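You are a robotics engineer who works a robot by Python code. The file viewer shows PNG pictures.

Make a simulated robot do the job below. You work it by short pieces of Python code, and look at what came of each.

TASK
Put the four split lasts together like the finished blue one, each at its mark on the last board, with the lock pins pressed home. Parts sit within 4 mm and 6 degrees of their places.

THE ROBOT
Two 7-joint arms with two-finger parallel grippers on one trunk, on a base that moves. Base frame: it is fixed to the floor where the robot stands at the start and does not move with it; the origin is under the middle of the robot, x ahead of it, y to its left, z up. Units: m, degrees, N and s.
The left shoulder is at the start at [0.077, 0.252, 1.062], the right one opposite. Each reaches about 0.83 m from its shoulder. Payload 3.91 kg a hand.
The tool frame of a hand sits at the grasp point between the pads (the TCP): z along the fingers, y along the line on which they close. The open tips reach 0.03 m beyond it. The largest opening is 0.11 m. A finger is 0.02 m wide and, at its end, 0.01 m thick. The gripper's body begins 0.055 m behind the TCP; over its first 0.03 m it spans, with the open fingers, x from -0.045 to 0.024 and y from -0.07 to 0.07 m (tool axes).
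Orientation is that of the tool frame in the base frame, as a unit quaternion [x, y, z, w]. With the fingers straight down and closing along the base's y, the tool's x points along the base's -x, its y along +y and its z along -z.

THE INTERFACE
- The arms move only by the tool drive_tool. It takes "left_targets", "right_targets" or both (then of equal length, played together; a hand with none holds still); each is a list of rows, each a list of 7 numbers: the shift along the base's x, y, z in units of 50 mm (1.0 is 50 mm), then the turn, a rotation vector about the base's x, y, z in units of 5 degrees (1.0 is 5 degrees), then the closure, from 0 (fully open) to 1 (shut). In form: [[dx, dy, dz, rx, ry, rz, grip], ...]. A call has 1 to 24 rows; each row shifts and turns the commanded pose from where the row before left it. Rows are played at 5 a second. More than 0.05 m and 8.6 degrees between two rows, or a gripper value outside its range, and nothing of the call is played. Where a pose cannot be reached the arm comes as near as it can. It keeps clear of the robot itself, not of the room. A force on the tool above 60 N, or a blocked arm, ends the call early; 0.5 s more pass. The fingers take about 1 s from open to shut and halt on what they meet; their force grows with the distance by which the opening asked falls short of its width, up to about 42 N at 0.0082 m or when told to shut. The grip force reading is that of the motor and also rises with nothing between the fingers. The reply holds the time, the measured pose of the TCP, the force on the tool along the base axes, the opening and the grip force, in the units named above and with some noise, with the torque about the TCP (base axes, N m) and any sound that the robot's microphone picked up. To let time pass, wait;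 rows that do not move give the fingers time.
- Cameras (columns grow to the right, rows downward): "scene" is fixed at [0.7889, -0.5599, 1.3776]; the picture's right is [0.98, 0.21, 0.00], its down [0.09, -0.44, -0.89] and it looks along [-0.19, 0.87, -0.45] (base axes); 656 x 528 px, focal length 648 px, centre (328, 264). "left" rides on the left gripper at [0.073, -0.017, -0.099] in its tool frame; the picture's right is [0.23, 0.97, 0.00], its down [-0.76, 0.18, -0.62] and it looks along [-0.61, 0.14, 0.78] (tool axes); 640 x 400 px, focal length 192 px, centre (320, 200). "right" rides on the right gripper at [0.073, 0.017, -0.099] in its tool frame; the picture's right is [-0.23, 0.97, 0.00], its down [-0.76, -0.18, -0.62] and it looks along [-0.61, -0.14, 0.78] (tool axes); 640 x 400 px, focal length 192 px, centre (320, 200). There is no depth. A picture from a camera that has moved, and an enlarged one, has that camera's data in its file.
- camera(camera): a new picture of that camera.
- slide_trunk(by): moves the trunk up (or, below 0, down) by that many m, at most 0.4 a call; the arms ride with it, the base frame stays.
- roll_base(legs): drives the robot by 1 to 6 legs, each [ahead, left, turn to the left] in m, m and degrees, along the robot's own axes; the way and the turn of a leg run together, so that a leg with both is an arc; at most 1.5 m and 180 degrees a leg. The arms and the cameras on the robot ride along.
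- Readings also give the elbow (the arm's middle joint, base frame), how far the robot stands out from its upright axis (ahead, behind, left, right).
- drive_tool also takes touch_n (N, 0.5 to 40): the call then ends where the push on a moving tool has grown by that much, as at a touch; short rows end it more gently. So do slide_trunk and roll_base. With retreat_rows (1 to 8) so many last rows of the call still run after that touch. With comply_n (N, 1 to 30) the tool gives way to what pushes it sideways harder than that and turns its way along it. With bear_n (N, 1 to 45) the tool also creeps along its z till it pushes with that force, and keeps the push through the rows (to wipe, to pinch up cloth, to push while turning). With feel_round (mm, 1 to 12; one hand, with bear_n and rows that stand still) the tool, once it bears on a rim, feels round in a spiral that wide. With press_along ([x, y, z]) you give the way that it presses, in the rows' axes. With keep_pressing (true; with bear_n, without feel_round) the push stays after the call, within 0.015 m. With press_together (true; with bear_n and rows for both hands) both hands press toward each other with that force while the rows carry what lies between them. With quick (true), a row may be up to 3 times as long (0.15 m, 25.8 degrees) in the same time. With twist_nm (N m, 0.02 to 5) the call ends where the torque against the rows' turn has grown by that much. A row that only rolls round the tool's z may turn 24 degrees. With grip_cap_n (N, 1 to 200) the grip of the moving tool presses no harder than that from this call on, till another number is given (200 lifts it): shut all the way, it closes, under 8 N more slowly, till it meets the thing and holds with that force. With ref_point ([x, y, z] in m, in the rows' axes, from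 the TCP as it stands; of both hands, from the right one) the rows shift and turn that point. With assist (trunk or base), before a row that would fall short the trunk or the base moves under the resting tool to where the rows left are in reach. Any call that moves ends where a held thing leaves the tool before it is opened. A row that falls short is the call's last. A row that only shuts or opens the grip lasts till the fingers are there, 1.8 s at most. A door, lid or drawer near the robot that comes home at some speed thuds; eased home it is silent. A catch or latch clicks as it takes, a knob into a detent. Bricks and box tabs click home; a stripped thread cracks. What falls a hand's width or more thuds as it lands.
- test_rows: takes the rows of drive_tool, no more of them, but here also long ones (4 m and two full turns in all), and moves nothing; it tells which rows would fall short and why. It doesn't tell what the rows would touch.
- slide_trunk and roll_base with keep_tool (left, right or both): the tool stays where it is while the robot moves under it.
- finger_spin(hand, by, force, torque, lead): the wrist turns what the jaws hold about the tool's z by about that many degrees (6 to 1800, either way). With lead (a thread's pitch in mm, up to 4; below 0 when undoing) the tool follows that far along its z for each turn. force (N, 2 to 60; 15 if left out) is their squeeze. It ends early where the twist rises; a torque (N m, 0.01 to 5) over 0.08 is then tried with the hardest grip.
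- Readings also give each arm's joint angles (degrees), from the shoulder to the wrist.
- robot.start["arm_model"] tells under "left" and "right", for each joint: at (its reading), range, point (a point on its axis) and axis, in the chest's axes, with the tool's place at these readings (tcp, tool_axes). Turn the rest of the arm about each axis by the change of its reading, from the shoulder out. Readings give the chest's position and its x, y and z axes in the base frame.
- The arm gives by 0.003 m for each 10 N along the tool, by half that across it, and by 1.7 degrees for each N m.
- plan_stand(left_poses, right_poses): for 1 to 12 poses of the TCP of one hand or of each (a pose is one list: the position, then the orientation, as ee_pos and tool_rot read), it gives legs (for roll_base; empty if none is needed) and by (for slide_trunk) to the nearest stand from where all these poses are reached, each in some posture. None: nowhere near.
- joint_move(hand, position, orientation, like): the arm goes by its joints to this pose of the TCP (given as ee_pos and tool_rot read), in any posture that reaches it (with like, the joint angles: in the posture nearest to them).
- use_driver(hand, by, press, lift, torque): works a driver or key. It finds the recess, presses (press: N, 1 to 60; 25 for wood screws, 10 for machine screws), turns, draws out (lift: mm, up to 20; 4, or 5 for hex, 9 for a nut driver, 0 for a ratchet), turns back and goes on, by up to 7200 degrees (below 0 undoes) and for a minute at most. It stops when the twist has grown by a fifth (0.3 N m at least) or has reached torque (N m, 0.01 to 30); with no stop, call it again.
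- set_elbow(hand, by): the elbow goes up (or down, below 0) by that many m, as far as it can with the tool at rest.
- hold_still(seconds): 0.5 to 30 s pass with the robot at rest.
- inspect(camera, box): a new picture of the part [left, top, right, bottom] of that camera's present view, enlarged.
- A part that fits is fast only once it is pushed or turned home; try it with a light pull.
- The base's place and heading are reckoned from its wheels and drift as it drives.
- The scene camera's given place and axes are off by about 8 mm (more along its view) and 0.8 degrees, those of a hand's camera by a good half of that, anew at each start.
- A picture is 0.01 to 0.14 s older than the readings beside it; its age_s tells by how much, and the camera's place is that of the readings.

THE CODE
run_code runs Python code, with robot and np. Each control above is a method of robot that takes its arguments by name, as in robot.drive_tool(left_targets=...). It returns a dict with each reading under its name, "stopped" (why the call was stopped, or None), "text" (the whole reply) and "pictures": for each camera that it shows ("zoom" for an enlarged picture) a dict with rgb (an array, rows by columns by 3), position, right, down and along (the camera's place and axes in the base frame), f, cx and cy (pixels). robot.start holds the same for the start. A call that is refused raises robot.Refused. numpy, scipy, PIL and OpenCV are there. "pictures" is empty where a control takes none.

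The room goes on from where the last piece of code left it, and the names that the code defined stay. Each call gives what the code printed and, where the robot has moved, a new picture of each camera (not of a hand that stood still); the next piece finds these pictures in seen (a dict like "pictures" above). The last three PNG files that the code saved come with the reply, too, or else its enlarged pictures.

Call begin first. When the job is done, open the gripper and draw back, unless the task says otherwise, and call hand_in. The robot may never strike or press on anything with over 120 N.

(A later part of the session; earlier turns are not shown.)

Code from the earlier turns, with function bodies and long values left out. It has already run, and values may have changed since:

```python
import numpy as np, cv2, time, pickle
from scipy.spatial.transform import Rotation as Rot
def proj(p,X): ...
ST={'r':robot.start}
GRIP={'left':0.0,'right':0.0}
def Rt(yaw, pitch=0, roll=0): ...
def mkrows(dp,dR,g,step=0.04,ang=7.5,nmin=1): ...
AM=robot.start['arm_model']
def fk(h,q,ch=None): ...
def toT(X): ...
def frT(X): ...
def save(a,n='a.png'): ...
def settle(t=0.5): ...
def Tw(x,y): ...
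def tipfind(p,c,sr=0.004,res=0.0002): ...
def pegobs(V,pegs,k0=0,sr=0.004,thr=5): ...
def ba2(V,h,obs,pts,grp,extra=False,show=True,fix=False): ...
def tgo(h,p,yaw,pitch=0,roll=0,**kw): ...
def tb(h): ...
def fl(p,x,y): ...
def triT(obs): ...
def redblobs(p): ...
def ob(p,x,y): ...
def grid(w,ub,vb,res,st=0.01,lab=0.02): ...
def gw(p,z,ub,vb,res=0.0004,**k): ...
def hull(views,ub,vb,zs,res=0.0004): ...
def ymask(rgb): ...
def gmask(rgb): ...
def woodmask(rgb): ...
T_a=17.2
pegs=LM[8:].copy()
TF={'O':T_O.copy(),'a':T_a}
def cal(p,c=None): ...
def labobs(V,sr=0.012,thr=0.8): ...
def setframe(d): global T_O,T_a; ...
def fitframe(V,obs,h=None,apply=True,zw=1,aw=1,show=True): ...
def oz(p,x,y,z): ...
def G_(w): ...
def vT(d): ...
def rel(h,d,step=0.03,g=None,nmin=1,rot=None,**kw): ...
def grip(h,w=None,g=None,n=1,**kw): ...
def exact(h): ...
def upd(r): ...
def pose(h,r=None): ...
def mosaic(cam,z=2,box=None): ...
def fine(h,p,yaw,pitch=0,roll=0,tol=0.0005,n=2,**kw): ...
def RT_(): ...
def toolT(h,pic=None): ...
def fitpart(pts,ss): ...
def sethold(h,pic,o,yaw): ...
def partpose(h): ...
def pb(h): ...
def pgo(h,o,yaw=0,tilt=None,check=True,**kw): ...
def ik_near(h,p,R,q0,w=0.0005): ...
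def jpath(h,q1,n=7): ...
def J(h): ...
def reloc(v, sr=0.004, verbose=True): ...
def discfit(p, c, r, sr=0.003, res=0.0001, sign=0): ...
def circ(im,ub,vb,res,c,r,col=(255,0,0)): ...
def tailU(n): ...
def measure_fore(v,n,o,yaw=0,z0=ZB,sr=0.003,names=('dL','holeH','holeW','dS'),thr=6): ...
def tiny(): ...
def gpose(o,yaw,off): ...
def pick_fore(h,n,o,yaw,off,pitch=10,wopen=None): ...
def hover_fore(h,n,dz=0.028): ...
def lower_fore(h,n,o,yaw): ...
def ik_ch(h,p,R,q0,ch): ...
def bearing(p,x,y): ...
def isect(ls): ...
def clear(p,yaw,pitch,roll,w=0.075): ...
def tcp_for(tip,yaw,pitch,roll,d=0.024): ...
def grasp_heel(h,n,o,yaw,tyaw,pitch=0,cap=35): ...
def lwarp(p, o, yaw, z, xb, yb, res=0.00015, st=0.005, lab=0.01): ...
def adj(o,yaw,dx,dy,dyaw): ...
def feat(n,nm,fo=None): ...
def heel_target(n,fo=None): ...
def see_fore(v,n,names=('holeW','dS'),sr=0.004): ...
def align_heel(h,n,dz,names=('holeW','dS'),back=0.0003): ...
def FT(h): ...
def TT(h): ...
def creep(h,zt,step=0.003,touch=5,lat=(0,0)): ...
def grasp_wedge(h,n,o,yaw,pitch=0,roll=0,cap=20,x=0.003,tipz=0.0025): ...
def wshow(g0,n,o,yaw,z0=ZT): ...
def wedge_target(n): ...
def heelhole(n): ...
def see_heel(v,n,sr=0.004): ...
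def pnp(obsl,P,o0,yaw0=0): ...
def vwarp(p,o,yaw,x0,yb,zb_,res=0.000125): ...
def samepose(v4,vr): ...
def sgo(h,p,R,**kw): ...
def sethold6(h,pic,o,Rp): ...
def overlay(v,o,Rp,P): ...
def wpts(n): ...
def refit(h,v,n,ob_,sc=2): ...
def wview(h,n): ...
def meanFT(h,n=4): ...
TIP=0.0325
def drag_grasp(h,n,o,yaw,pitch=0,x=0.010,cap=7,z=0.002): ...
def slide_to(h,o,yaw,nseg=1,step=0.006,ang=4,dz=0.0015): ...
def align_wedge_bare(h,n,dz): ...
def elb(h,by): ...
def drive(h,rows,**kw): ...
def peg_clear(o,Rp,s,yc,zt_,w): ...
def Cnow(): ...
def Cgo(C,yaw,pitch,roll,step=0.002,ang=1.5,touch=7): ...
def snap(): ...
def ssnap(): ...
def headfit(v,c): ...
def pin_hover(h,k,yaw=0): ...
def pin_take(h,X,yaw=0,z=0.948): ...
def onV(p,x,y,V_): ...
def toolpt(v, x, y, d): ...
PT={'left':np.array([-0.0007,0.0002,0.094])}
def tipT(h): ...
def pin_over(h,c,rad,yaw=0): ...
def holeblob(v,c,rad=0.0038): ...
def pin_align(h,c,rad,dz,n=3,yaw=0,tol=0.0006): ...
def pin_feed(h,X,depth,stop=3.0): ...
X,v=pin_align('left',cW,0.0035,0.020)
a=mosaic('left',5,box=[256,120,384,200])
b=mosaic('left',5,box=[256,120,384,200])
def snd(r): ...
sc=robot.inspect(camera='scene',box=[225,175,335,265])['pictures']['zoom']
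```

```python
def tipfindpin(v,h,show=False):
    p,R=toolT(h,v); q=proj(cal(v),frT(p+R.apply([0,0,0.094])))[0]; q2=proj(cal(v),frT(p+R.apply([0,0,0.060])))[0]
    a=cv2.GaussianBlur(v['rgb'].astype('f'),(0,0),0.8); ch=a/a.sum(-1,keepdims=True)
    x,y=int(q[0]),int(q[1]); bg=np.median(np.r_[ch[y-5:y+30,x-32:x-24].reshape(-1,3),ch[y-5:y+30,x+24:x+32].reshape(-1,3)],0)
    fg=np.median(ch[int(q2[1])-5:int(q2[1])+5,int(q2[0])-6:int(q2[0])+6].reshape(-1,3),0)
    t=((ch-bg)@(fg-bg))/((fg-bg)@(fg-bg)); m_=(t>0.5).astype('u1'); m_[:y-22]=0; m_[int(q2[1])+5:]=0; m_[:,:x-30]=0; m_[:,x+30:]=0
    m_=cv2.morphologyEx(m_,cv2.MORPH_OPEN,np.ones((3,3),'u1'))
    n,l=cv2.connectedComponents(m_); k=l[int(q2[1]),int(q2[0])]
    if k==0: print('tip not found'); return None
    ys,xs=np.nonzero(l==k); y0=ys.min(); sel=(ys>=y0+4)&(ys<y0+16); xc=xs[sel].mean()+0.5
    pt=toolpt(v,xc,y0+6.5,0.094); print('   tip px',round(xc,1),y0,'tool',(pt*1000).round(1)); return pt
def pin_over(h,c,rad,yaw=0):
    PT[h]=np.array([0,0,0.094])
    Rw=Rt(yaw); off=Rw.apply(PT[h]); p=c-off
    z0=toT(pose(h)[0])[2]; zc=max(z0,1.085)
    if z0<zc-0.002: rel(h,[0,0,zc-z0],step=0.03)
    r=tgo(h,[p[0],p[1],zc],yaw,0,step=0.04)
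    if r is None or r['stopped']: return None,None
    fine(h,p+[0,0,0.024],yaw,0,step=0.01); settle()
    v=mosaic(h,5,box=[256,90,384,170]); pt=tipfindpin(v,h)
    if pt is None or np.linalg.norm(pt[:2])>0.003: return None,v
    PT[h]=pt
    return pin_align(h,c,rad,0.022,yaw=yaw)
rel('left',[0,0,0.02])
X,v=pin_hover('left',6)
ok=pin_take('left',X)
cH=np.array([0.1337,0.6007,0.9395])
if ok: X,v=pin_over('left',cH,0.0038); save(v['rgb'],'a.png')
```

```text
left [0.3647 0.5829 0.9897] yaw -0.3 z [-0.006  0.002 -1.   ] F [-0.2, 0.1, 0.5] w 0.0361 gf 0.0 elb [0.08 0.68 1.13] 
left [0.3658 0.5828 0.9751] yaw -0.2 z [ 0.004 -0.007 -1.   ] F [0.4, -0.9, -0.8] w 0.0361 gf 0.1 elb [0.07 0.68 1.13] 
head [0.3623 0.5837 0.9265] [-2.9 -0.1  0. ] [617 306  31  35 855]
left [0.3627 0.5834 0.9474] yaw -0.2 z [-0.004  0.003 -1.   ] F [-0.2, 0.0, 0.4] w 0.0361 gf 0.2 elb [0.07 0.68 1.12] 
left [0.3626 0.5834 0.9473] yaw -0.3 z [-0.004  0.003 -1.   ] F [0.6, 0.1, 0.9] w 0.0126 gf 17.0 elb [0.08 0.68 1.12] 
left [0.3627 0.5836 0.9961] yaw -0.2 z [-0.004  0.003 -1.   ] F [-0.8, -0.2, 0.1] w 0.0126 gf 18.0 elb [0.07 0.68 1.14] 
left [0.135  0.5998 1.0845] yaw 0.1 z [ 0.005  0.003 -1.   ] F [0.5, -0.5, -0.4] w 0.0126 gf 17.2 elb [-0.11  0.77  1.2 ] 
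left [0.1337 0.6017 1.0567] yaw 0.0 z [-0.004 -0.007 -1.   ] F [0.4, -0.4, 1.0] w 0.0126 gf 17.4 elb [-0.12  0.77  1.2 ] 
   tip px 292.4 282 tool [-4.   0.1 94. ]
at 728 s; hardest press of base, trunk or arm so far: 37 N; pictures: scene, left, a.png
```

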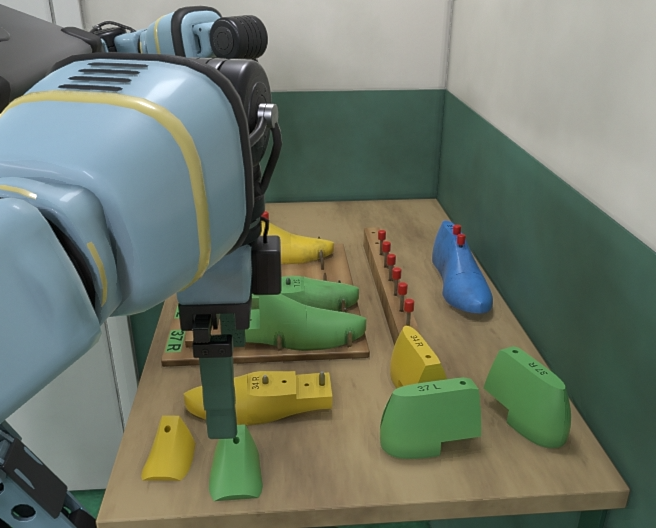

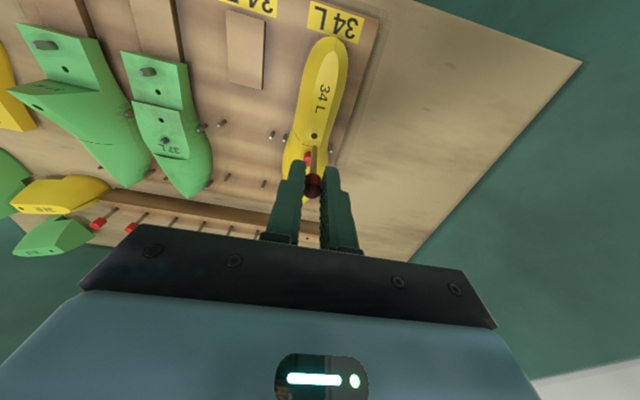

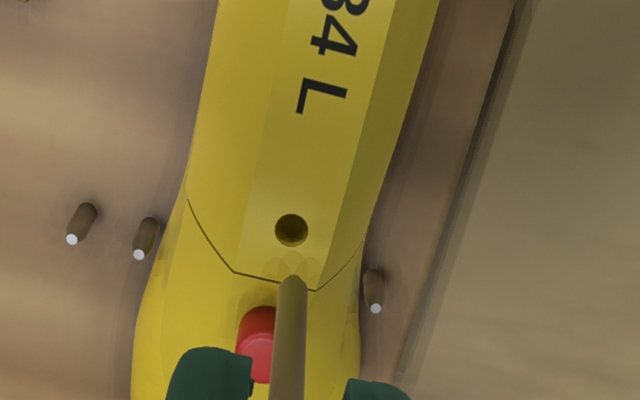

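```python
save(cv2.resize(v['rgb'][205:315,245:345],None,fx=5,fy=5,interpolation=cv2.INTER_CUBIC),'b.png')
PT['left']=toolpt(v,294,281.5,0.094); print(PT['left'])
X,v=pin_align('left',cH,0.0038,0.022)
def pin_feed(h,X,depth,stop=4.0):
    ims=[]
    for dz in [0.004,-0.003,-0.010]+list(np.arange(-0.016,-depth-1e-6,-0.006)):
        t=tipT(h); e=X+[0,0,dz]-t; lat=e[:2]*0.8 if dz>0 and np.linalg.norm(e[:2])>0.0007 else np.zeros(2)
        r=rel(h,[lat[0],lat[1],e[2]],step=0.002 if abs(dz)>0.0035 else 0.001,touch_n=stop)
        print('  ',((tipT(h)-X)*1000).round(1),'F',FT(h),'T',TT(h))
        if dz>-0.011: ims.append(mosaic(h,5,box=[256,90,384,170])['rgb'][150:350,200:400])
        if r['stopped'] or FT(h)[2]>stop: break
    save(np.hstack(ims)); return (X-tipT(h))[2]
if X is not None: d=pin_feed('left',X,0.046); print(d)
```

```text
[-0.0024  0.0001  0.094 ]
   blob [291.4 229.2] [ 33  30 791]
  hole [0.1333 0.5994 0.9395] err [-2.1 -1.6 -1.1]
   blob [296.5 240.1] [ 33  30 785]
  hole [0.1341 0.5993 0.9395] err [-0.2 -0.  -0.4]
   [-0.1  0.5  4.1] F [-0.1 -0.2 -0.1] T [ 0.01 -0.02  0.04]
   [-0.2  0.6 -2.3] F [ 0.6 -0.5 -0.2] T [0.   0.01 0.01]
   [ 0.4  0.2 -9.7] F [-0.6  0.2 -0.1] T [-0.02  0.04  0.  ]
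   [ -0.4   0.8 -16.5] F [ 0.7  0.4 -0.4] T [-0.   -0.01  0.  ]
   [ -0.4   0.2 -22.2] F [ 0.6  0.1 -1.3] T [0.   0.   0.03]
   [  0.4   0.6 -25.4] F [0.1 0.7 3. ] T [ 0.02  0.01 -0.01]
STOPPED stopped in row 5 (left hand): the force on the tool changed by as much as w
   [ -0.2   0.5 -33.8] F [ 0.3 -0.2 -1.3] T [ 0.01 -0.03  0.05]
0.0337865610759277
at 740 s; hardest press of base, trunk or arm so far: 37 N; pictures: scene, left, b.png, a.png
```

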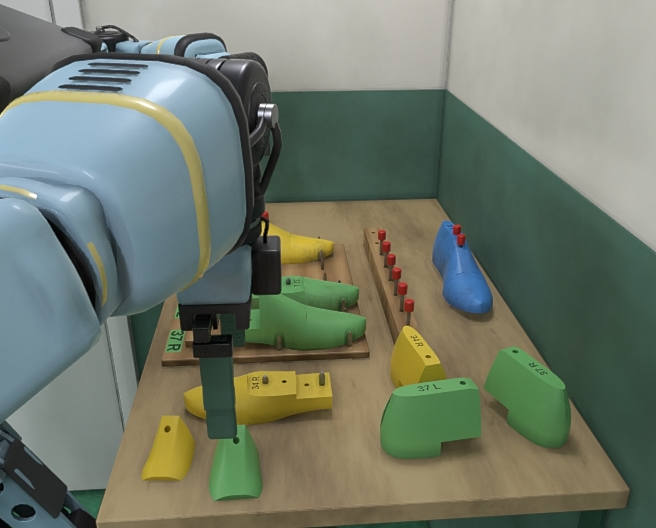

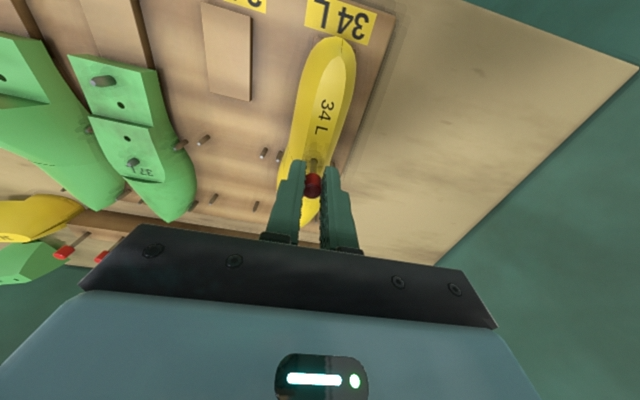

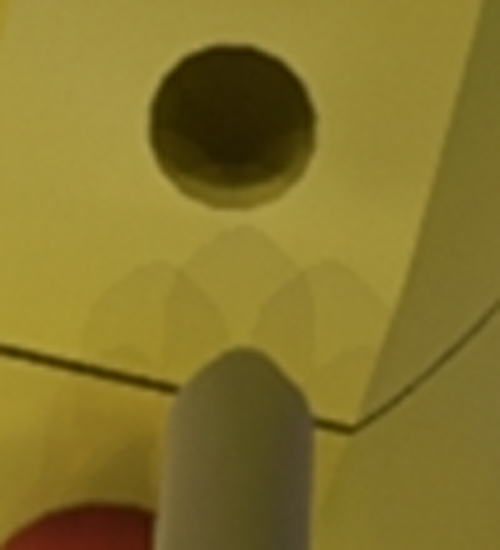

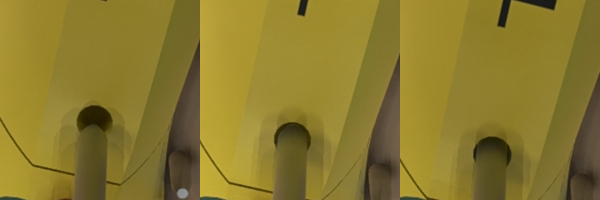

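```python
def pin_release(h):
    a=mosaic(h,5,box=[256,120,384,200])
    grip(h,0.016,n=2); grip(h,0.028,n=1); settle()
    b=mosaic(h,5,box=[256,120,384,200])
    r=rel(h,[0,0,0.027],step=0.009,touch_n=4); settle()
    c=mosaic(h,5,box=[256,120,384,200])
    save(np.hstack([x['rgb'][:,130:480] for x in (a,b,c)])); return c
def pin_press(h,X,yaw=0,zmin=0.93,fmax=19):
    grip(h,g=1.0,n=3,grip_cap_n=20); z=toT(pose(h)[0])[2]
    fine(h,[X[0],X[1],z],yaw,0,step=0.002,n=1); heard=[]; zl=9
    for i in range(30):
        F=FT(h)[2]
        r=rel(h,[0,0,-0.005 if not heard and F<12 else -0.002],step=0.001,touch_n=14); heard+=snd(r); heard+=snd(settle())
        p=toT(pose(h)[0]); print('  tips z %.4f'%(p[2]-TIP),((p[:2]-X[:2])*1000).round(1),'F',FT(h),heard)
        if FT(h)[2]>fmax or np.linalg.norm(FT(h)[:2])>8 or p[2]-TIP<zmin: break
    rel(h,[0,0,0.03],step=0.006); grip(h,0.036); settle()
    save(mosaic(h,5,box=[256,120,384,200])['rgb'],'b.png'); return heard,p[2]-TIP
c=pin_release('left'); tb('left')
```

```text
left [0.1317 0.6001 1.0286] yaw 0.1 z [-0.002 -0.006 -1.   ] F [-1.2, 0.0, 0.6] w 0.0277 gf 0.1 elb [-0.12  0.78  1.2 ]
at 744 s; hardest press of base, trunk or arm so far: 37 N; pictures: scene, left, a.png
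```

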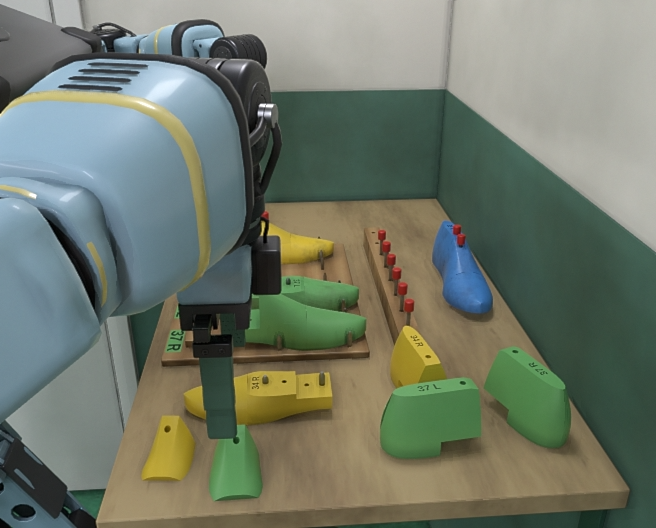

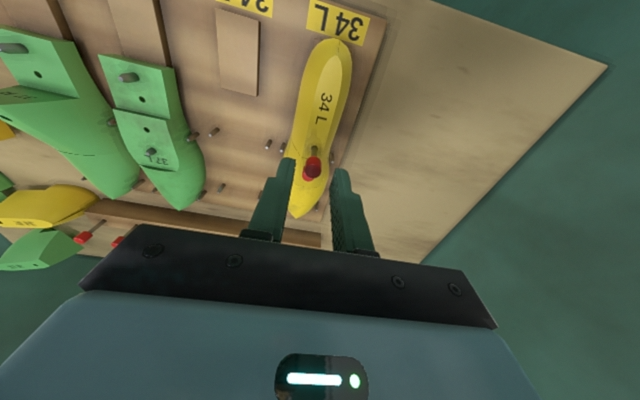

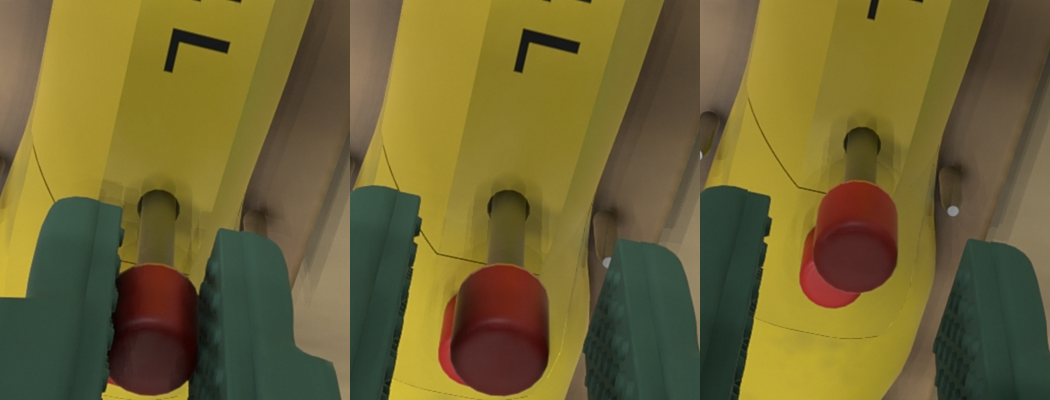

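```python
print(pin_press('left',X+[0,0.0005,0],zmin=0.948))
sc=robot.inspect(camera='scene',box=[225,175,335,265])['pictures']['zoom']; save(sc['rgb'],'c.png')
```

```text
left [0.1344 0.6003 1.0284] yaw -0.4 z [-0.002  0.003 -1.   ] F [-0.1, -0.2, -0.4] w 0.0 gf 0.1 elb [-0.12  0.77  1.2 ] 
  tips z 0.9914 [-0.1  0.1] F [-0.8  0.4  0.3] []
  tips z 0.9878 [ 0.1 -0.1] F [ 0.3 -0.4  3.8] []
  tips z 0.9852 [ 0.5 -0.4] F [-1.9 -0.3  7.9] []
  tips z 0.9794 [ 0.9 -0.3] F [-0.6 -0.4  6.8] []
  tips z 0.9735 [0.2 0.1] F [-0.5  0.5  7.7] []
  tips z 0.9695 [0.5 0.3] F [-0.1 -0.1  7.9] []
  tips z 0.9635 [ 0.4 -0. ] F [-1.   0.9  7.8] []
  tips z 0.9588 [0.7 0. ] F [-0.1  0.4  7.7] []
  > ['heard: snap']
  tips z 0.9565 [1.1 0.1] F [-1.6  0.7 15.3] ['heard: snap']
  tips z 0.9564 [ 0.5 -0.3] F [-1.2  0.7 19.2] ['heard: snap']
(['heard: snap'], np.float64(0.9564438475716641))
at 767 s; hardest press of base, trunk or arm so far: 37 N; pictures: scene, left, b.png, c.png
```

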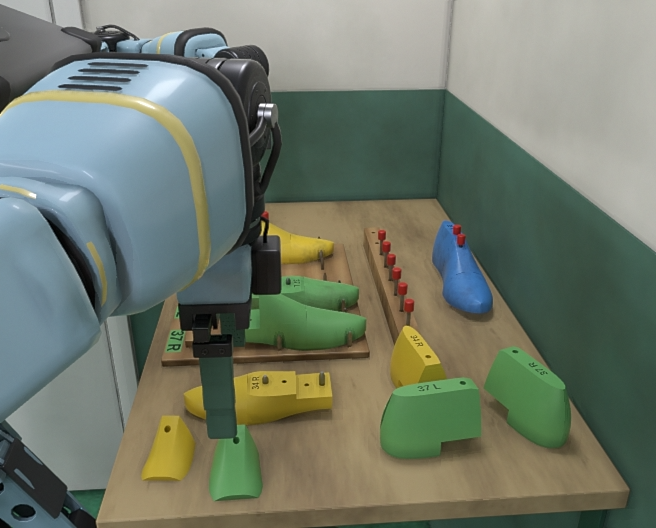

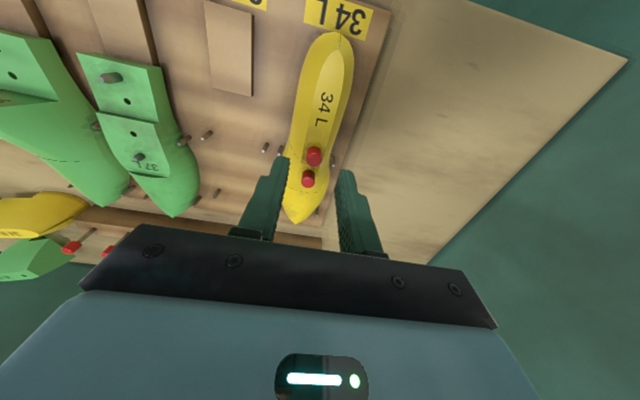

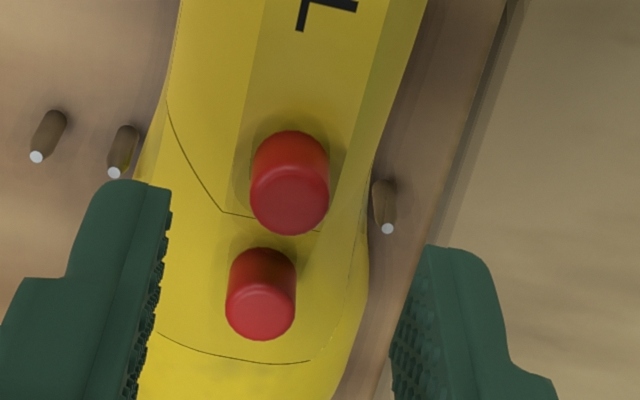

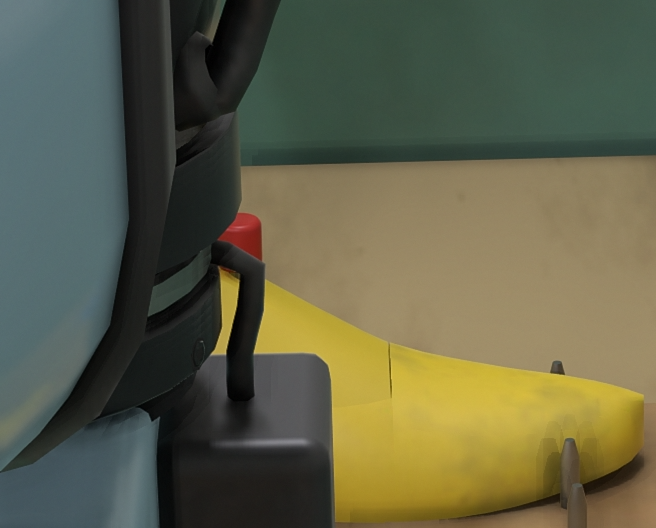

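```python
tgo('left',[0.20,0.52,1.08],0,0,step=0.03)
print([l for l in ST['r']['text'].split('\n') if 'stands out' in l or 'robot x' in l or 'chest' in l])
print(AM['left']['range'],AM['right']['range'],J('left'),J('right')); tb('right')
r=tgo('right',[0.13,-0.12,1.10],0,30,step=0.03,touch_n=6); settle()
vf=mosaic('right',2); save(vf['rgb'],'a.png')
save(gw(vf,0.0,[-0.8,0.6],[-0.9,0.5],0.002,st=0.1,lab=0.2),'b.png')
```

```text
left [0.1995 0.5207 1.0798] yaw 0.1 z [-0.003  0.003 -1.   ] F [0.0, 1.1, -1.1] w 0.0361 gf 0.1 elb [0.   0.74 1.18] 
['robot x, y, heading: [0.2163, -0.0192, 16.3]', 'stands out: [0.447, 0.28, 0.625, 0.592]', 'chest position: [0.2431, -0.01, 1.1961]', 'chest axes: [[0.8963, 0.2586, -0.3601], [-0.2772, 0.9608, 0.0001], [0.346, 0.0997, 0.9329]]']
[[-66.0, 170.0], [-23.0, 147.0], [-147.0, 147.0], [2.0, 144.0], [-164.0, 164.0], [-115.0, 115.0], [-172.0, 172.0]] [[-66.0, 170.0], [-23.0, 147.0], [-147.0, 147.0], [2.0, 144.0], [-164.0, 164.0], [-115.0, 115.0], [-172.0, 172.0]] [99.0, 68.0, -61.1, 121.8, 95.6, -107.6, 54.0] [124.6, 60.7, -87.9, 133.4, 104.7, -95.6, 73.7]
right [ 0.1467 -0.056   1.0844] yaw -0.5 z [-0.005 -0.    -1.   ] F [0.2, -0.2, -1.2] w 0.1103 gf 0.1 elb [ 0.03 -0.34  1.24] 
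right [ 0.1301 -0.1209  1.101 ] yaw -0.1 z [-0.5    0.004 -0.866] F [0.0, -0.1, -0.9] w 0.1103 gf 0.0 elb [ 0.02 -0.35  1.23]
at 772 s; hardest press of base, trunk or arm so far: 37 N; pictures: scene, right, left, a.png, b.png
```

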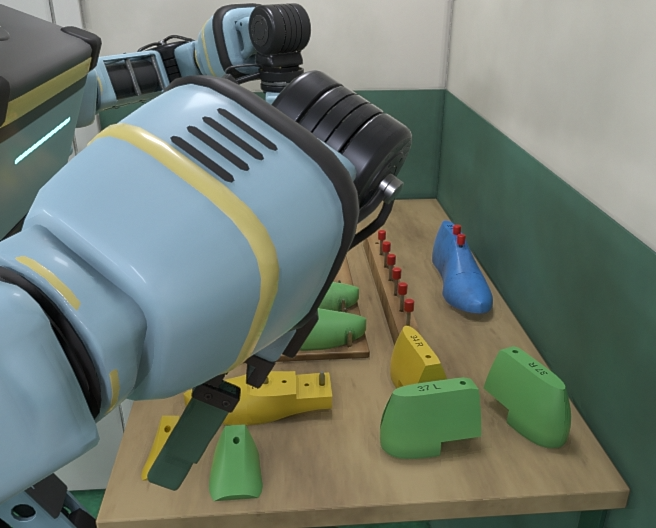

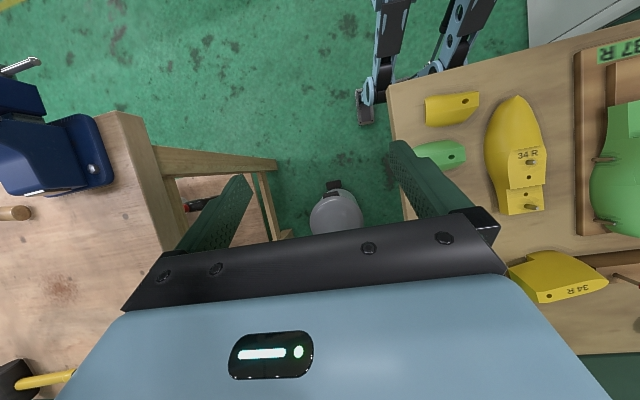

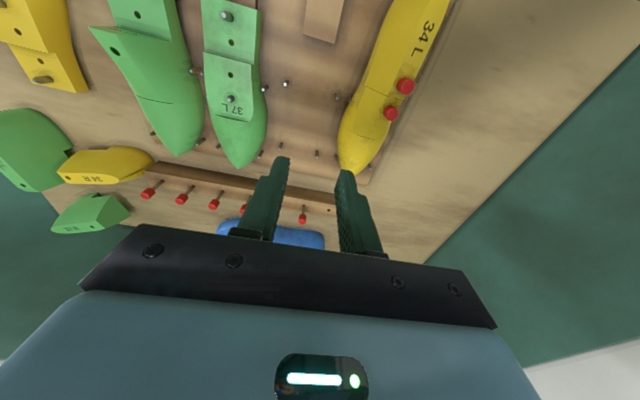

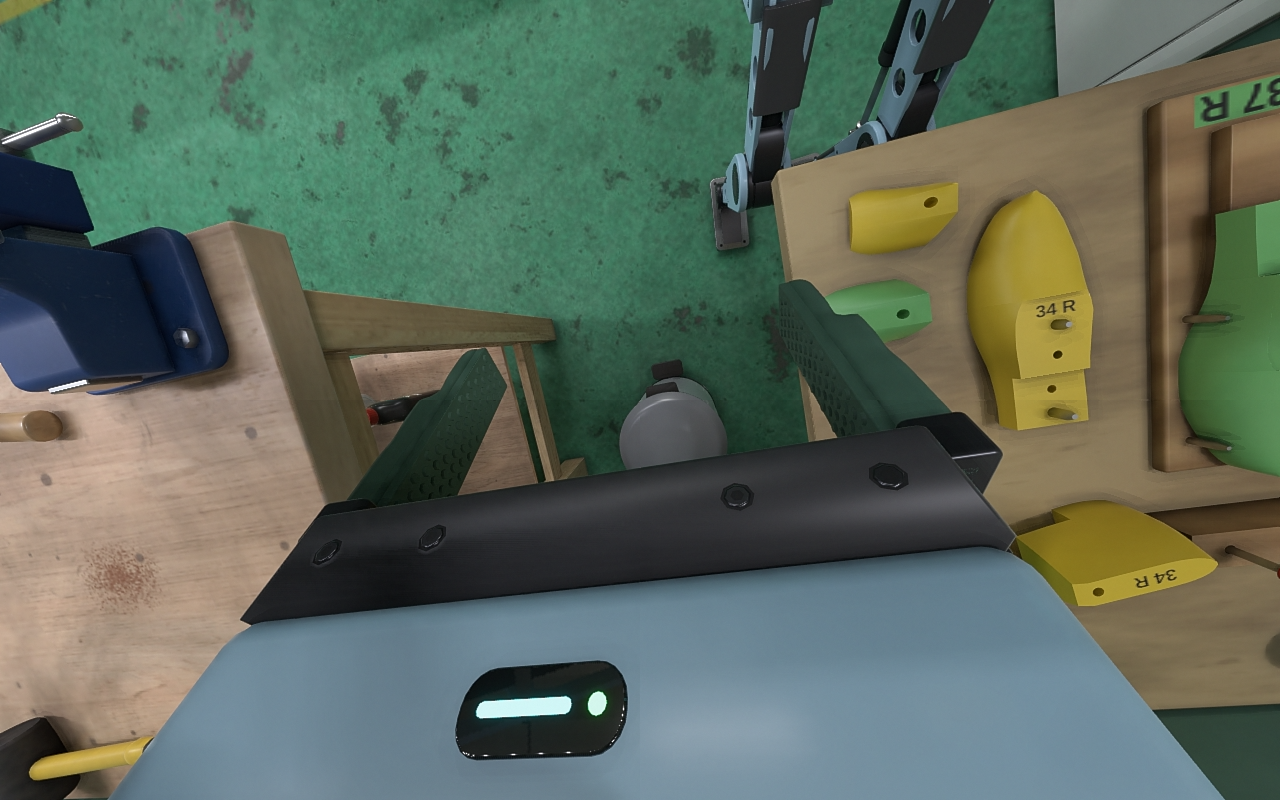

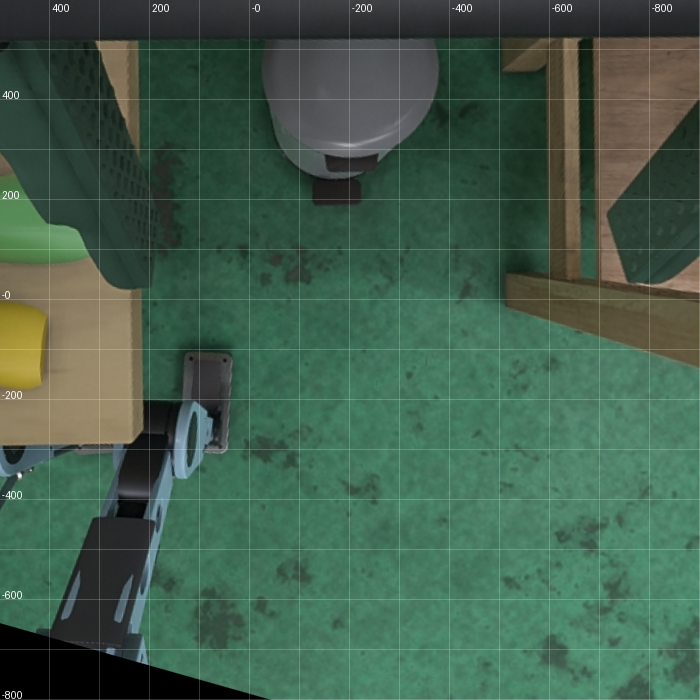

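```python
def seqrows(h,poses,dU=0,dV=0,dz=0,step=0.12,ang=30):
    p,R=pose(h); rows=[]; idx=[]
    for (q,yaw,pitch,roll) in poses:
        q2=frT(np.array(q)-[dU,dV,dz]); R2=Rt(T_a+yaw,pitch,roll)
        rr=mkrows(q2-p,R2*R.inv(),GRIP[h],step,ang); rows+=rr; idx.append(len(rows)); p,R=q2,R2
    return rows,idx
def tseq(h,poses,dU=0,dV=0,dz=0,step=0.15,ang=40):
    rows,idx=seqrows(h,poses,dU,dV,dz,step,ang)
    if len(rows)>24: rows,idx=seqrows(h,poses,dU,dV,dz,0.4,100)
    return idx,robot.test_rows(**{h+'_targets':rows})['text']
print(tseq('right',[((0.13,-0.20,1.0),0,0,0),((0.08,-0.22,0.80),0,-10,0),((-0.02,-0.22,0.62),0,-20,0),((-0.15,-0.20,0.52),0,-10,0)]))
for dU,dV in [(0,0),(-0.06,0),(0,-0.1),(-0.06,-0.1),(-0.06,-0.15),(-0.1,-0.15)]:
    for sg in (1,-1):
        print(dU,dV,sg,tseq('left',[((0.22,0.35,1.03),sg*90,0,0),((0.134,0.175,0.97),sg*179,10,0),((0.134,0.175,0.887),sg*179,10,0),((0.134,0.175,1.0),sg*179,10,0),((0.2,0.35,1.03),sg*90,0,0),((0.213,0.5065,0.98),0,10,0),((0.213,0.5065,0.90),0,10,0)],dU,dV))
```

```text
([1, 3, 5, 7], 'every row is in reach')
0 0 1 ([3, 6, 7, 8, 11, 14, 15], 'left hand would fall short: row 4, 5, 6, 7, 8, 9, 10, 11 (row 4: joint 3, 7 at its end (1 is at the shoulder); short by 0.026 m and 11.0 degrees; another posture of the arm reaches the last pose; with assist the robot looks for a place from which the rows are in reach)')
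0 0 -1 ([3, 6, 7, 8, 11, 14, 15], 'every row is in reach')
-0.06 0 1 ([3, 6, 7, 8, 11, 14, 15], 'left hand would fall short: row 4, 5, 6, 7, 8, 9, 10 (row 4: joint 3, 7 at its end (1 is at the shoulder); short by 0.009 m and 4.0 degrees; another posture of the arm reaches the last pose; with assist the robot looks for a place from which the rows are in reach)')
-0.06 0 -1 ([3, 6, 7, 8, 11, 14, 15], 'every row is in reach')
0 -0.1 1 ([3, 6, 7, 8, 11, 14, 15], 'left hand would fall short: row 4, 5, 6, 7, 8, 9, 10, 11 (row 4: joint 6, 7 at its end (1 is at the shoulder); short by 0.033 m and 14.0 degrees; another posture of the arm reaches the last pose; with assist the robot looks for a place from which the rows are in reach)')
0 -0.1 -1 ([3, 6, 7, 8, 11, 14, 15], 'every row is in reach')
-0.06 -0.1 1 ([3, 6, 7, 8, 11, 14, 15], 'left hand would fall short: row 4, 5, 6, 7, 8, 9, 10, 11 (row 4: joint 6, 7 at its end (1 is at the shoulder); short by 0.018 m and 8.0 degrees; another posture of the arm reaches the last pose; with assist the robot looks for a place from which the rows are in reach)')
-0.06 -0.1 -1 ([3, 6, 7, 8, 11, 14, 15], 'every row is in reach')
-0.06 -0.15 1 ([3, 6, 7, 8, 11, 14, 15], 'left hand would fall short: row 4, 5, 6, 7, 8, 9, 10 (row 4: joint 6, 7 at its end (1 is at the shoulder); short by 0.006 m and 2.0 degrees; another posture of the arm reaches the last pose; with assist the robot looks for a place from which the rows are in reach)')
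-0.06 -0.15 -1 ([3, 6, 7, 8, 11, 14, 15], 'every row is in reach')
-0.1 -0.15 1 ([3, 6, 7, 8, 11, 14, 15], 'left hand would fall short: row 5, 6, 7, 8, 9, 10 (row 5: joint 6, 7 at its end (1 is at the shoulder); short by 0.063 m and 27.0 degrees; another posture of the arm reaches the last pose; with assist the robot looks for a place from which the rows are in reach)')
-0.1 -0.15 -1 ([3, 6, 7, 8, 11, 14, 15], 'every row is in reach')
at 772 s; hardest press of base, trunk or arm so far: 37 N; pictures: scene
```

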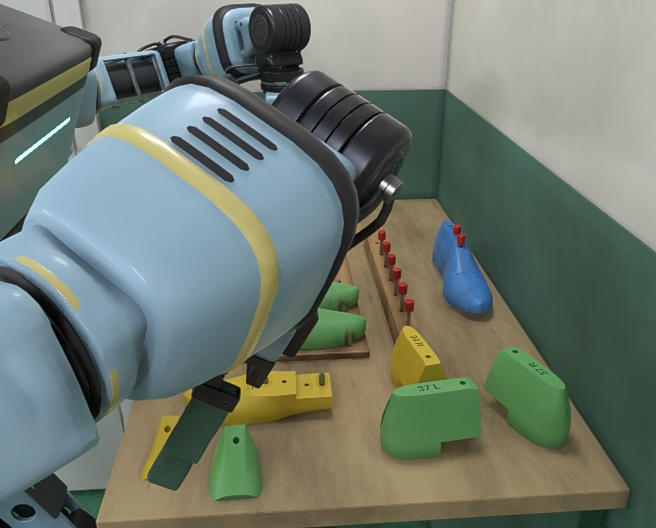

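```python
grip('right',0.03)
def armpts(h):
    a,B,pts=fk(h,J(h)); return toT(pts[3]).round(2),toT(pts[5]).round(2)
for q,pit in [((0.12,-0.19,1.05),10),((0.10,-0.21,0.95),-5),((0.06,-0.22,0.85),-15),((0.02,-0.22,0.75),-20),((-0.04,-0.22,0.65),-20),((-0.10,-0.21,0.57),-15),((-0.15,-0.20,0.52),-10)]:
    r=tgo('right',q,0,pit,step=0.03,touch_n=8); e,w=armpts('right'); print('     ',e,w,J('right'))
    if r is None or r['stopped'] or e[1]<-0.40 or (e[1]>-0.12 and e[0]>-0.1 and e[2]<1.0): break
print([l for l in ST['r']['text'].split('\n') if 'stands out' in l or 'chest pos' in l]); tb('left')
```

```text
right [ 0.1191 -0.1901  1.0489] yaw -0.0 z [-0.178 -0.006 -0.984] F [-0.4, -0.1, 0.8] w 0.0299 gf 0.1 elb [-0.08 -0.39  1.2 ] 
      [-0.08 -0.39  1.2 ] [ 0.15 -0.19  1.24] [117.4, 82.4, -88.1, 128.7, 103.1, -103.1, 47.5]
right [ 0.0997 -0.2094  0.9496] yaw -0.0 z [ 0.087 -0.002 -0.996] F [-0.8, -0.4, 0.0] w 0.0299 gf 0.0 elb [-0.15 -0.4   1.19] 
      [-0.16 -0.4   1.19] [ 0.08 -0.21  1.14] [104.6, 95.8, -96.0, 139.1, 77.4, -77.9, 44.3]
right [ 0.061  -0.2206  0.8511] yaw 0.1 z [ 0.261  0.005 -0.965] F [0.5, 0.3, 0.9] w 0.0299 gf 0.0 elb [-0.19 -0.39  1.19] 
      [-0.19 -0.39  1.19] [ 0.01 -0.22  1.03] [95.2, 101.4, -115.1, 140.2, 44.8, -52.4, 52.9]
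right [ 0.0201 -0.2185  0.7496] yaw 0.1 z [ 0.339  0.    -0.941] F [0.7, -0.2, 0.2] w 0.0299 gf 0.0 elb [-0.14 -0.39  1.16] 
      [-0.14 -0.4   1.16] [-0.05 -0.22  0.93] [85.1, 89.8, -132.2, 130.5, 2.9, -40.6, 87.5]
right [-0.0402 -0.221   0.6504] yaw -0.0 z [ 0.345 -0.002 -0.939] F [0.2, 0.6, 0.4] w 0.0299 gf 0.0 elb [-0.1  -0.38  1.09] 
      [-0.1  -0.38  1.09] [-0.11 -0.22  0.83] [56.7, 75.1, -123.0, 114.0, -25.1, -41.8, 117.3]
right [-0.0993 -0.2102  0.5697] yaw 0.1 z [ 0.261  0.008 -0.965] F [0.8, -0.4, 0.5] w 0.0299 gf 0.1 elb [-0.1  -0.35  1.02] 
      [-0.1  -0.35  1.03] [-0.15 -0.21  0.75] [44.3, 62.7, -120.5, 98.3, -30.3, -40.5, 127.7]
right [-0.1518 -0.1992  0.5191] yaw 0.1 z [ 0.174 -0.    -0.985] F [0.4, 0.4, 0.0] w 0.0299 gf 0.0 elb [-0.11 -0.32  0.98] 
      [-0.1  -0.32  0.98] [-0.18 -0.2   0.71] [37.8, 54.1, -120.7, 87.2, -29.8, -38.8, 132.0]
['stands out: [0.447, 0.28, 0.625, 0.582]', 'chest position: [0.2446, -0.0091, 1.195]']
left [0.1994 0.5221 1.0795] yaw 0.1 z [-0.002  0.003 -1.   ] F [0.5, 1.1, 1.4] w 0.0361 gf 0.1 elb [0.   0.74 1.18]
at 803 s; hardest press of base, trunk or arm so far: 37 N; pictures: scene, right
```

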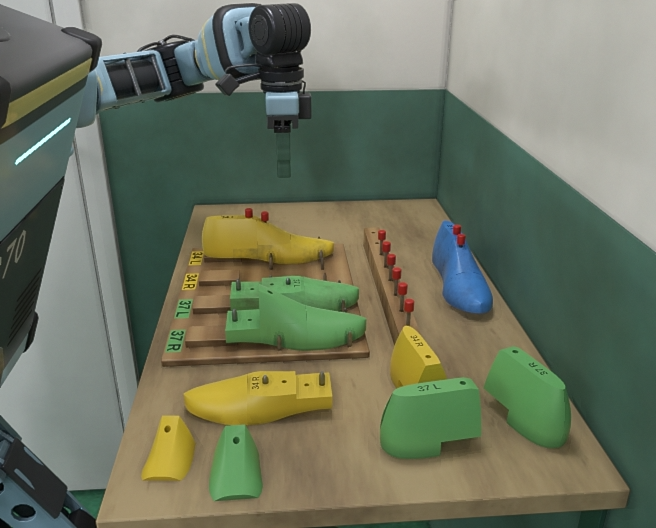

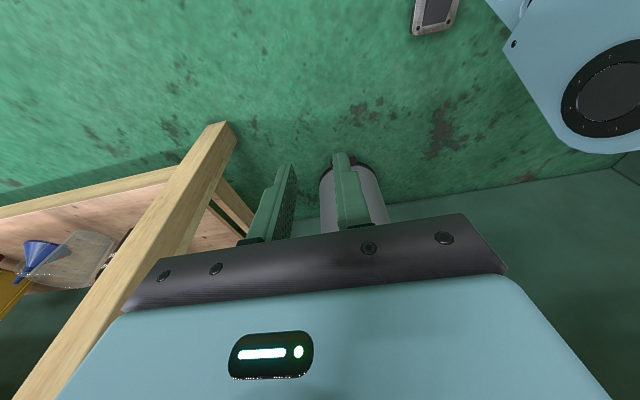

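```python
for q,pit in [((-0.19,-0.18,0.46),-5),((-0.22,-0.17,0.42),0),((-0.23,-0.17,0.40),0)]:
    r=tgo('right',q,0,pit,step=0.02,touch_n=8); e,w=armpts('right'); print('     ',e,w,J('right'))
    if r is None or r['stopped']: break
print([l for l in ST['r']['text'].split('\n') if 'stands out' in l or 'chest pos' in l]); tb('left')
for dU,dV in [(0,-0.1),(0,-0.15),(0.04,-0.15),(0.04,-0.2)]:
    print(dU,dV)
    print('  h34R',tseq('left',[((0.3,0.35,1.06),50,0,0),((0.360,0.192,1.0),102,0,0),((0.360,0.192,0.90),102,0,0),((0.360,0.192,1.03),102,0,0),((0.104,0.5065,1.0),179,0,0),((0.104,0.5065,0.923),179,0,0)],dU,dV))
    print('  h37L',tseq('left',[((0.3,0.35,1.06),-90,0,0),((0.360,0.09,1.0),-170,0,0),((0.360,0.09,0.90),-170,0,0),((0.360,0.09,1.03),-170,0,0),((0.11,0.412,1.0),-179.5,0,0),((0.11,0.412,0.925),-179.5,0,0)],dU,dV))
    print('  h37R',tseq('left',[((0.3,0.35,1.06),-30,0,0),((0.485,0.126,1.0),-70,0,0),((0.485,0.126,0.90),-70,0,0),((0.485,0.126,1.03),-70,0,0),((0.11,0.318,1.0),-179,0,0),((0.11,0.318,0.925),-179,0,0)],dU,dV))
```

```text
right [-0.1896 -0.1812  0.4604] yaw -0.0 z [ 0.091 -0.004 -0.996] F [0.3, 0.2, 0.3] w 0.0299 gf 0.0 elb [-0.12 -0.27  0.93] 
      [-0.12 -0.27  0.93] [-0.21 -0.18  0.65] [31.6, 42.8, -119.7, 70.4, -27.8, -32.8, 135.7]
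right [-0.2193 -0.1691  0.4203] yaw -0.1 z [-0.004  0.    -1.   ] F [0.8, -0.7, 0.0] w 0.0299 gf 0.1 elb [-0.13 -0.22  0.9 ] 
      [-0.13 -0.23  0.9 ] [-0.22 -0.17  0.61] [27.8, 33.8, -120.6, 55.2, -25.7, -24.4, 138.8]
right [-0.2303 -0.1707  0.3992] yaw -0.1 z [-0.003 -0.002 -1.   ] F [-0.2, -0.7, 0.3] w 0.0299 gf 0.0 elb [-0.16 -0.2   0.89] 
      [-0.16 -0.2   0.89] [-0.23 -0.17  0.59] [22.7, 29.2, -115.6, 43.5, -33.8, -19.3, 144.6]
['stands out: [0.447, 0.28, 0.625, 0.463]', 'chest position: [0.2446, -0.0091, 1.195]']
left [0.1988 0.5222 1.0795] yaw 0.1 z [-0.002  0.003 -1.   ] F [-0.1, -0.4, 0.0] w 0.0361 gf 0.1 elb [0.   0.74 1.18] 
0 -0.1
  h34R ([2, 4, 5, 6, 9, 10], 'left hand would fall short: row 7, 8, 9, 10 (row 7: joint 3, 7 at its end (1 is at the shoulder); short by 0.018 m and 3.0 degrees; another posture of the arm reaches the last pose; with assist the robot looks for a place from which the rows are in reach)')
  h37L ([3, 6, 7, 8, 11, 12], 'every row is in reach')
  h37R ([1, 3, 4, 5, 8, 9], 'left hand would fall short: row 3, 4, 5 (row 3: the arm is stretched; short by 0.033 m and 4.0 degrees; another posture of the arm reaches the last pose; with assist the robot looks for a place from which the rows are in reach)')
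0 -0.15
  h34R ([2, 4, 5, 6, 9, 10], 'left hand would fall short: row 7, 8, 9, 10 (row 7: joint 3, 7 at its end (1 is at the shoulder); short by 0.008 m and 2.0 degrees; another posture of the arm reaches the last pose; with assist the robot looks for a place from which the rows are in reach)')
  h37L ([3, 6, 7, 8, 11, 12], 'every row is in reach')
  h37R ([1, 3, 4, 5, 8, 9], 'left hand would fall short: row 3, 4, 5 (row 3: the arm is stretched; short by 0.017 m and 2.0 degrees; another posture of the arm reaches the last pose; with assist the robot looks for a place from which the rows are in reach)')
0.04 -0.15
  h34R ([2, 4, 5, 6, 9, 10], 'left hand would fall short: row 7, 8, 9, 10 (row 7: joint 3, 7 at its end (1 is at the shoulder); short by 0.034 m and 7.0 degrees; another posture of the arm reaches the last pose; with assist the robot looks for a place from which the rows are in reach)')
  h37L ([3, 6, 7, 8, 11, 12], 'left hand would fall short: row 11, 12 (row 11: joint 4 at its end (1 is at the shoulder); short by 0.033 m and 1.0 degrees; another posture of the arm reaches the last pose; with assist the robot looks for a place from which the rows are in reach)')
  h37R ([1, 3, 4, 5, 8, 9], 'left hand would fall short: row 8, 9 (row 8: joint 4 at its end (1 is at the shoulder); short by 0.043 m and 11.0 degrees; the last pose is in reach with the trunk moved by 0.05 m; with assist the robot looks for a place from which the rows are in reach)')
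0.04 -0.2
  h34R ([2, 4, 5, 6, 9, 10], 'left hand would fall short: row 7, 8, 9, 10 (row 7: joint 3, 7 at its end (1 is at the shoulder); short by 0.016 m and 3.0 degrees; another posture of the arm reaches the last pose; with assist the robot looks for a place from which the rows are in reach)')
  h37L ([3, 6, 7, 8, 11, 12], 'every row is in reach')
  h37R ([1, 3, 4, 5, 8, 9], 'left hand would fall short: row 8, 9 (row 8: joint 4 at its end (1 is at the shoulder); short by 0.036 m and 9.0 degrees; the last pose is in reach with the trunk moved by 0.05 m; with assist the robot looks for a place from which the rows are in reach)')
at 811 s; hardest press of base, trunk or arm so far: 37 N; pictures: scene, right
```

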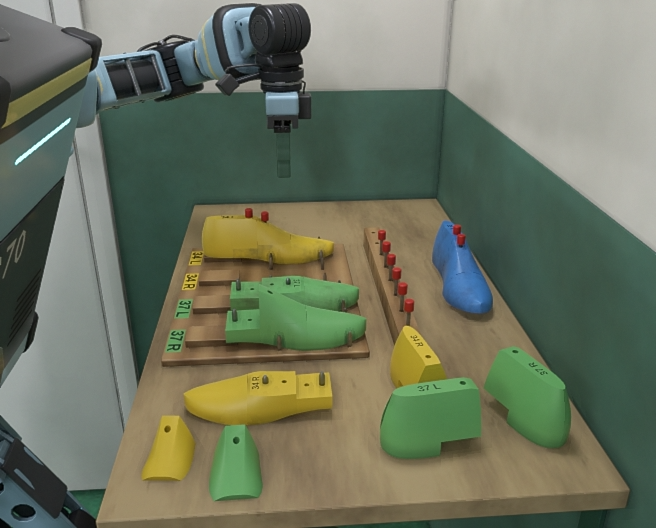

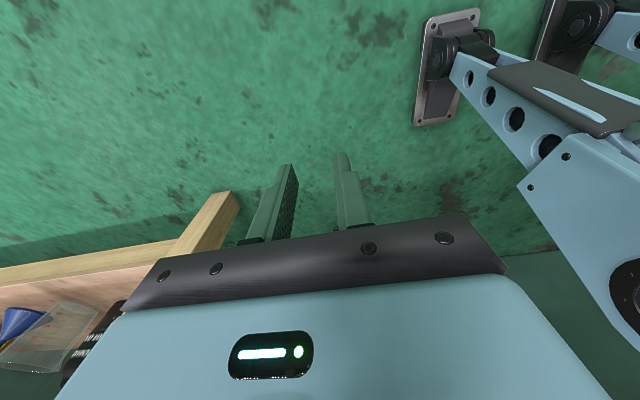

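```python
r=tgo('right',(-0.17,-0.17,0.46),20,-45,step=0.02,touch_n=8); settle()
vf=mosaic('right',2); save(vf['rgb'][::-1,::-1].copy(),'a.png')
r=tgo('right',(-0.23,-0.17,0.40),0,0,step=0.02,touch_n=8)
```

```text
right [-0.17   -0.1692  0.4596] yaw 20.4 z [ 0.665  0.246 -0.705] F [0.2, 0.2, 1.2] w 0.0299 gf 0.1 elb [-0.2  -0.19  0.89] 
right [-0.23   -0.1696  0.4008] yaw -0.3 z [-0.    -0.003 -1.   ] F [-0.3, -0.1, -0.6] w 0.0299 gf 0.0 elb [-0.16 -0.2   0.89]
at 819 s; hardest press of base, trunk or arm so far: 37 N; pictures: scene, a.png
```

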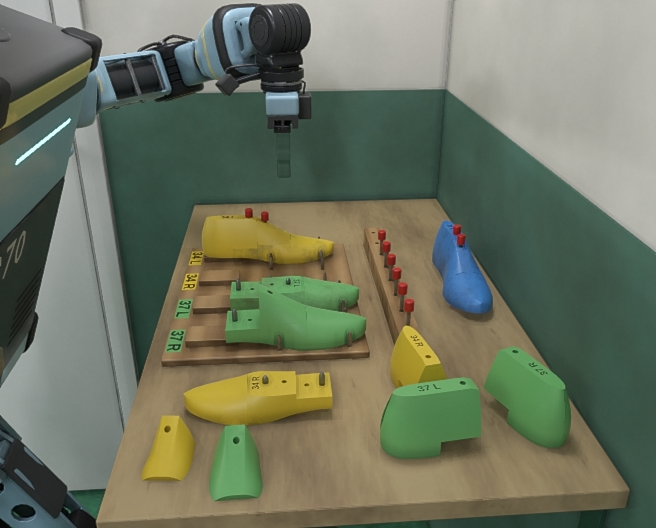

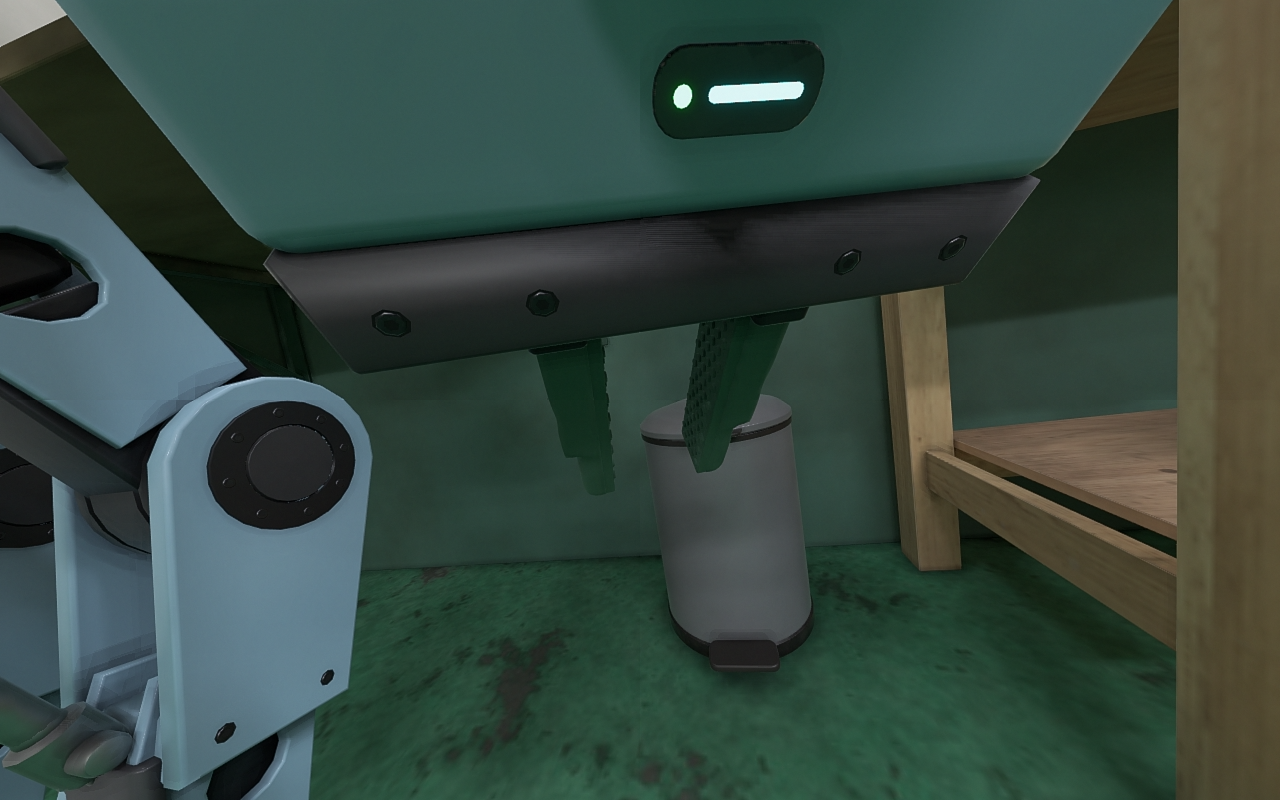

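```python
def base_move(dU,dV):
    hd=ST['r']['robot x, y, heading'][2]; d=Rot.from_euler('z',T_a-hd,degrees=True).apply([dU,dV,0])
    r=upd(robot.roll_base(legs=[[float(d[0]),float(d[1]),0]])); settle()
    o=ST['r']['robot x, y, heading']; print('origin',toT([o[0],o[1],0]).round(3),o[2],r['stopped'],snd(r),[l for l in r['text'].split('\n') if 'stands out' in l]); return r
base_move(0,-0.14); tb('left')
grip('left',0.086)
def relocate(views,h='left'):
    V=[]
    for q,yaw,pit in views:
        r=tgo(h,q,yaw,pit,step=0.04,touch_n=8)
        if r is None: continue
        settle(); V.append(mosaic(h,2))
    for v in V: v['T']=None
    fitframe(V,labobs(V,0.012),show=False)
    fitframe(V,labobs(V,0.005)+pegobs(V,pegs,8,0.003,8))
    for v in V: v['T']=TF
    return V
VN=relocate([((0.18,0.40,1.04),0,10),((0.18,0.52,1.04),0,10)])
save(VN[0]['rgb'],'a.png')
```

```text
origin [-0.198  0.048  0.004] 16.2 None [] ['stands out: [0.447, 0.28, 0.625, 0.465]']
left [0.1976 0.3805 1.0792] yaw 0.2 z [-0.001  0.002 -1.   ] F [-1.2, 0.0, -0.7] w 0.0361 gf 0.1 elb [-0.    0.6   1.17] 
left [0.1809 0.4013 1.04  ] yaw 0.1 z [-0.173  0.    -0.985] F [-0.3, 0.6, -0.1] w 0.0857 gf 0.0 elb [-0.01  0.6   1.17] 
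left [0.1784 0.5194 1.0384] yaw 0.2 z [-0.172 -0.001 -0.985] F [-0.6, -0.1, -0.2] w 0.0857 gf 0.1 elb [-0.07  0.62  1.18] 
n 4 frame mm [0.3864 1.0014 3.2338] deg 0.29 rms 0.29 med 0.17
n 20 frame mm [-1.3448 -0.3071 -1.5525] deg -0.20 rms 0.58 med 0.45
0 11 [-0.3286 -0.4142] [0.2203 0.5085]
1 9 [0.4811 0.496 ] [0.3096 0.4612]
at 831 s; hardest press of base, trunk or arm so far: 37 N; pictures: scene, right, left, a.png
```

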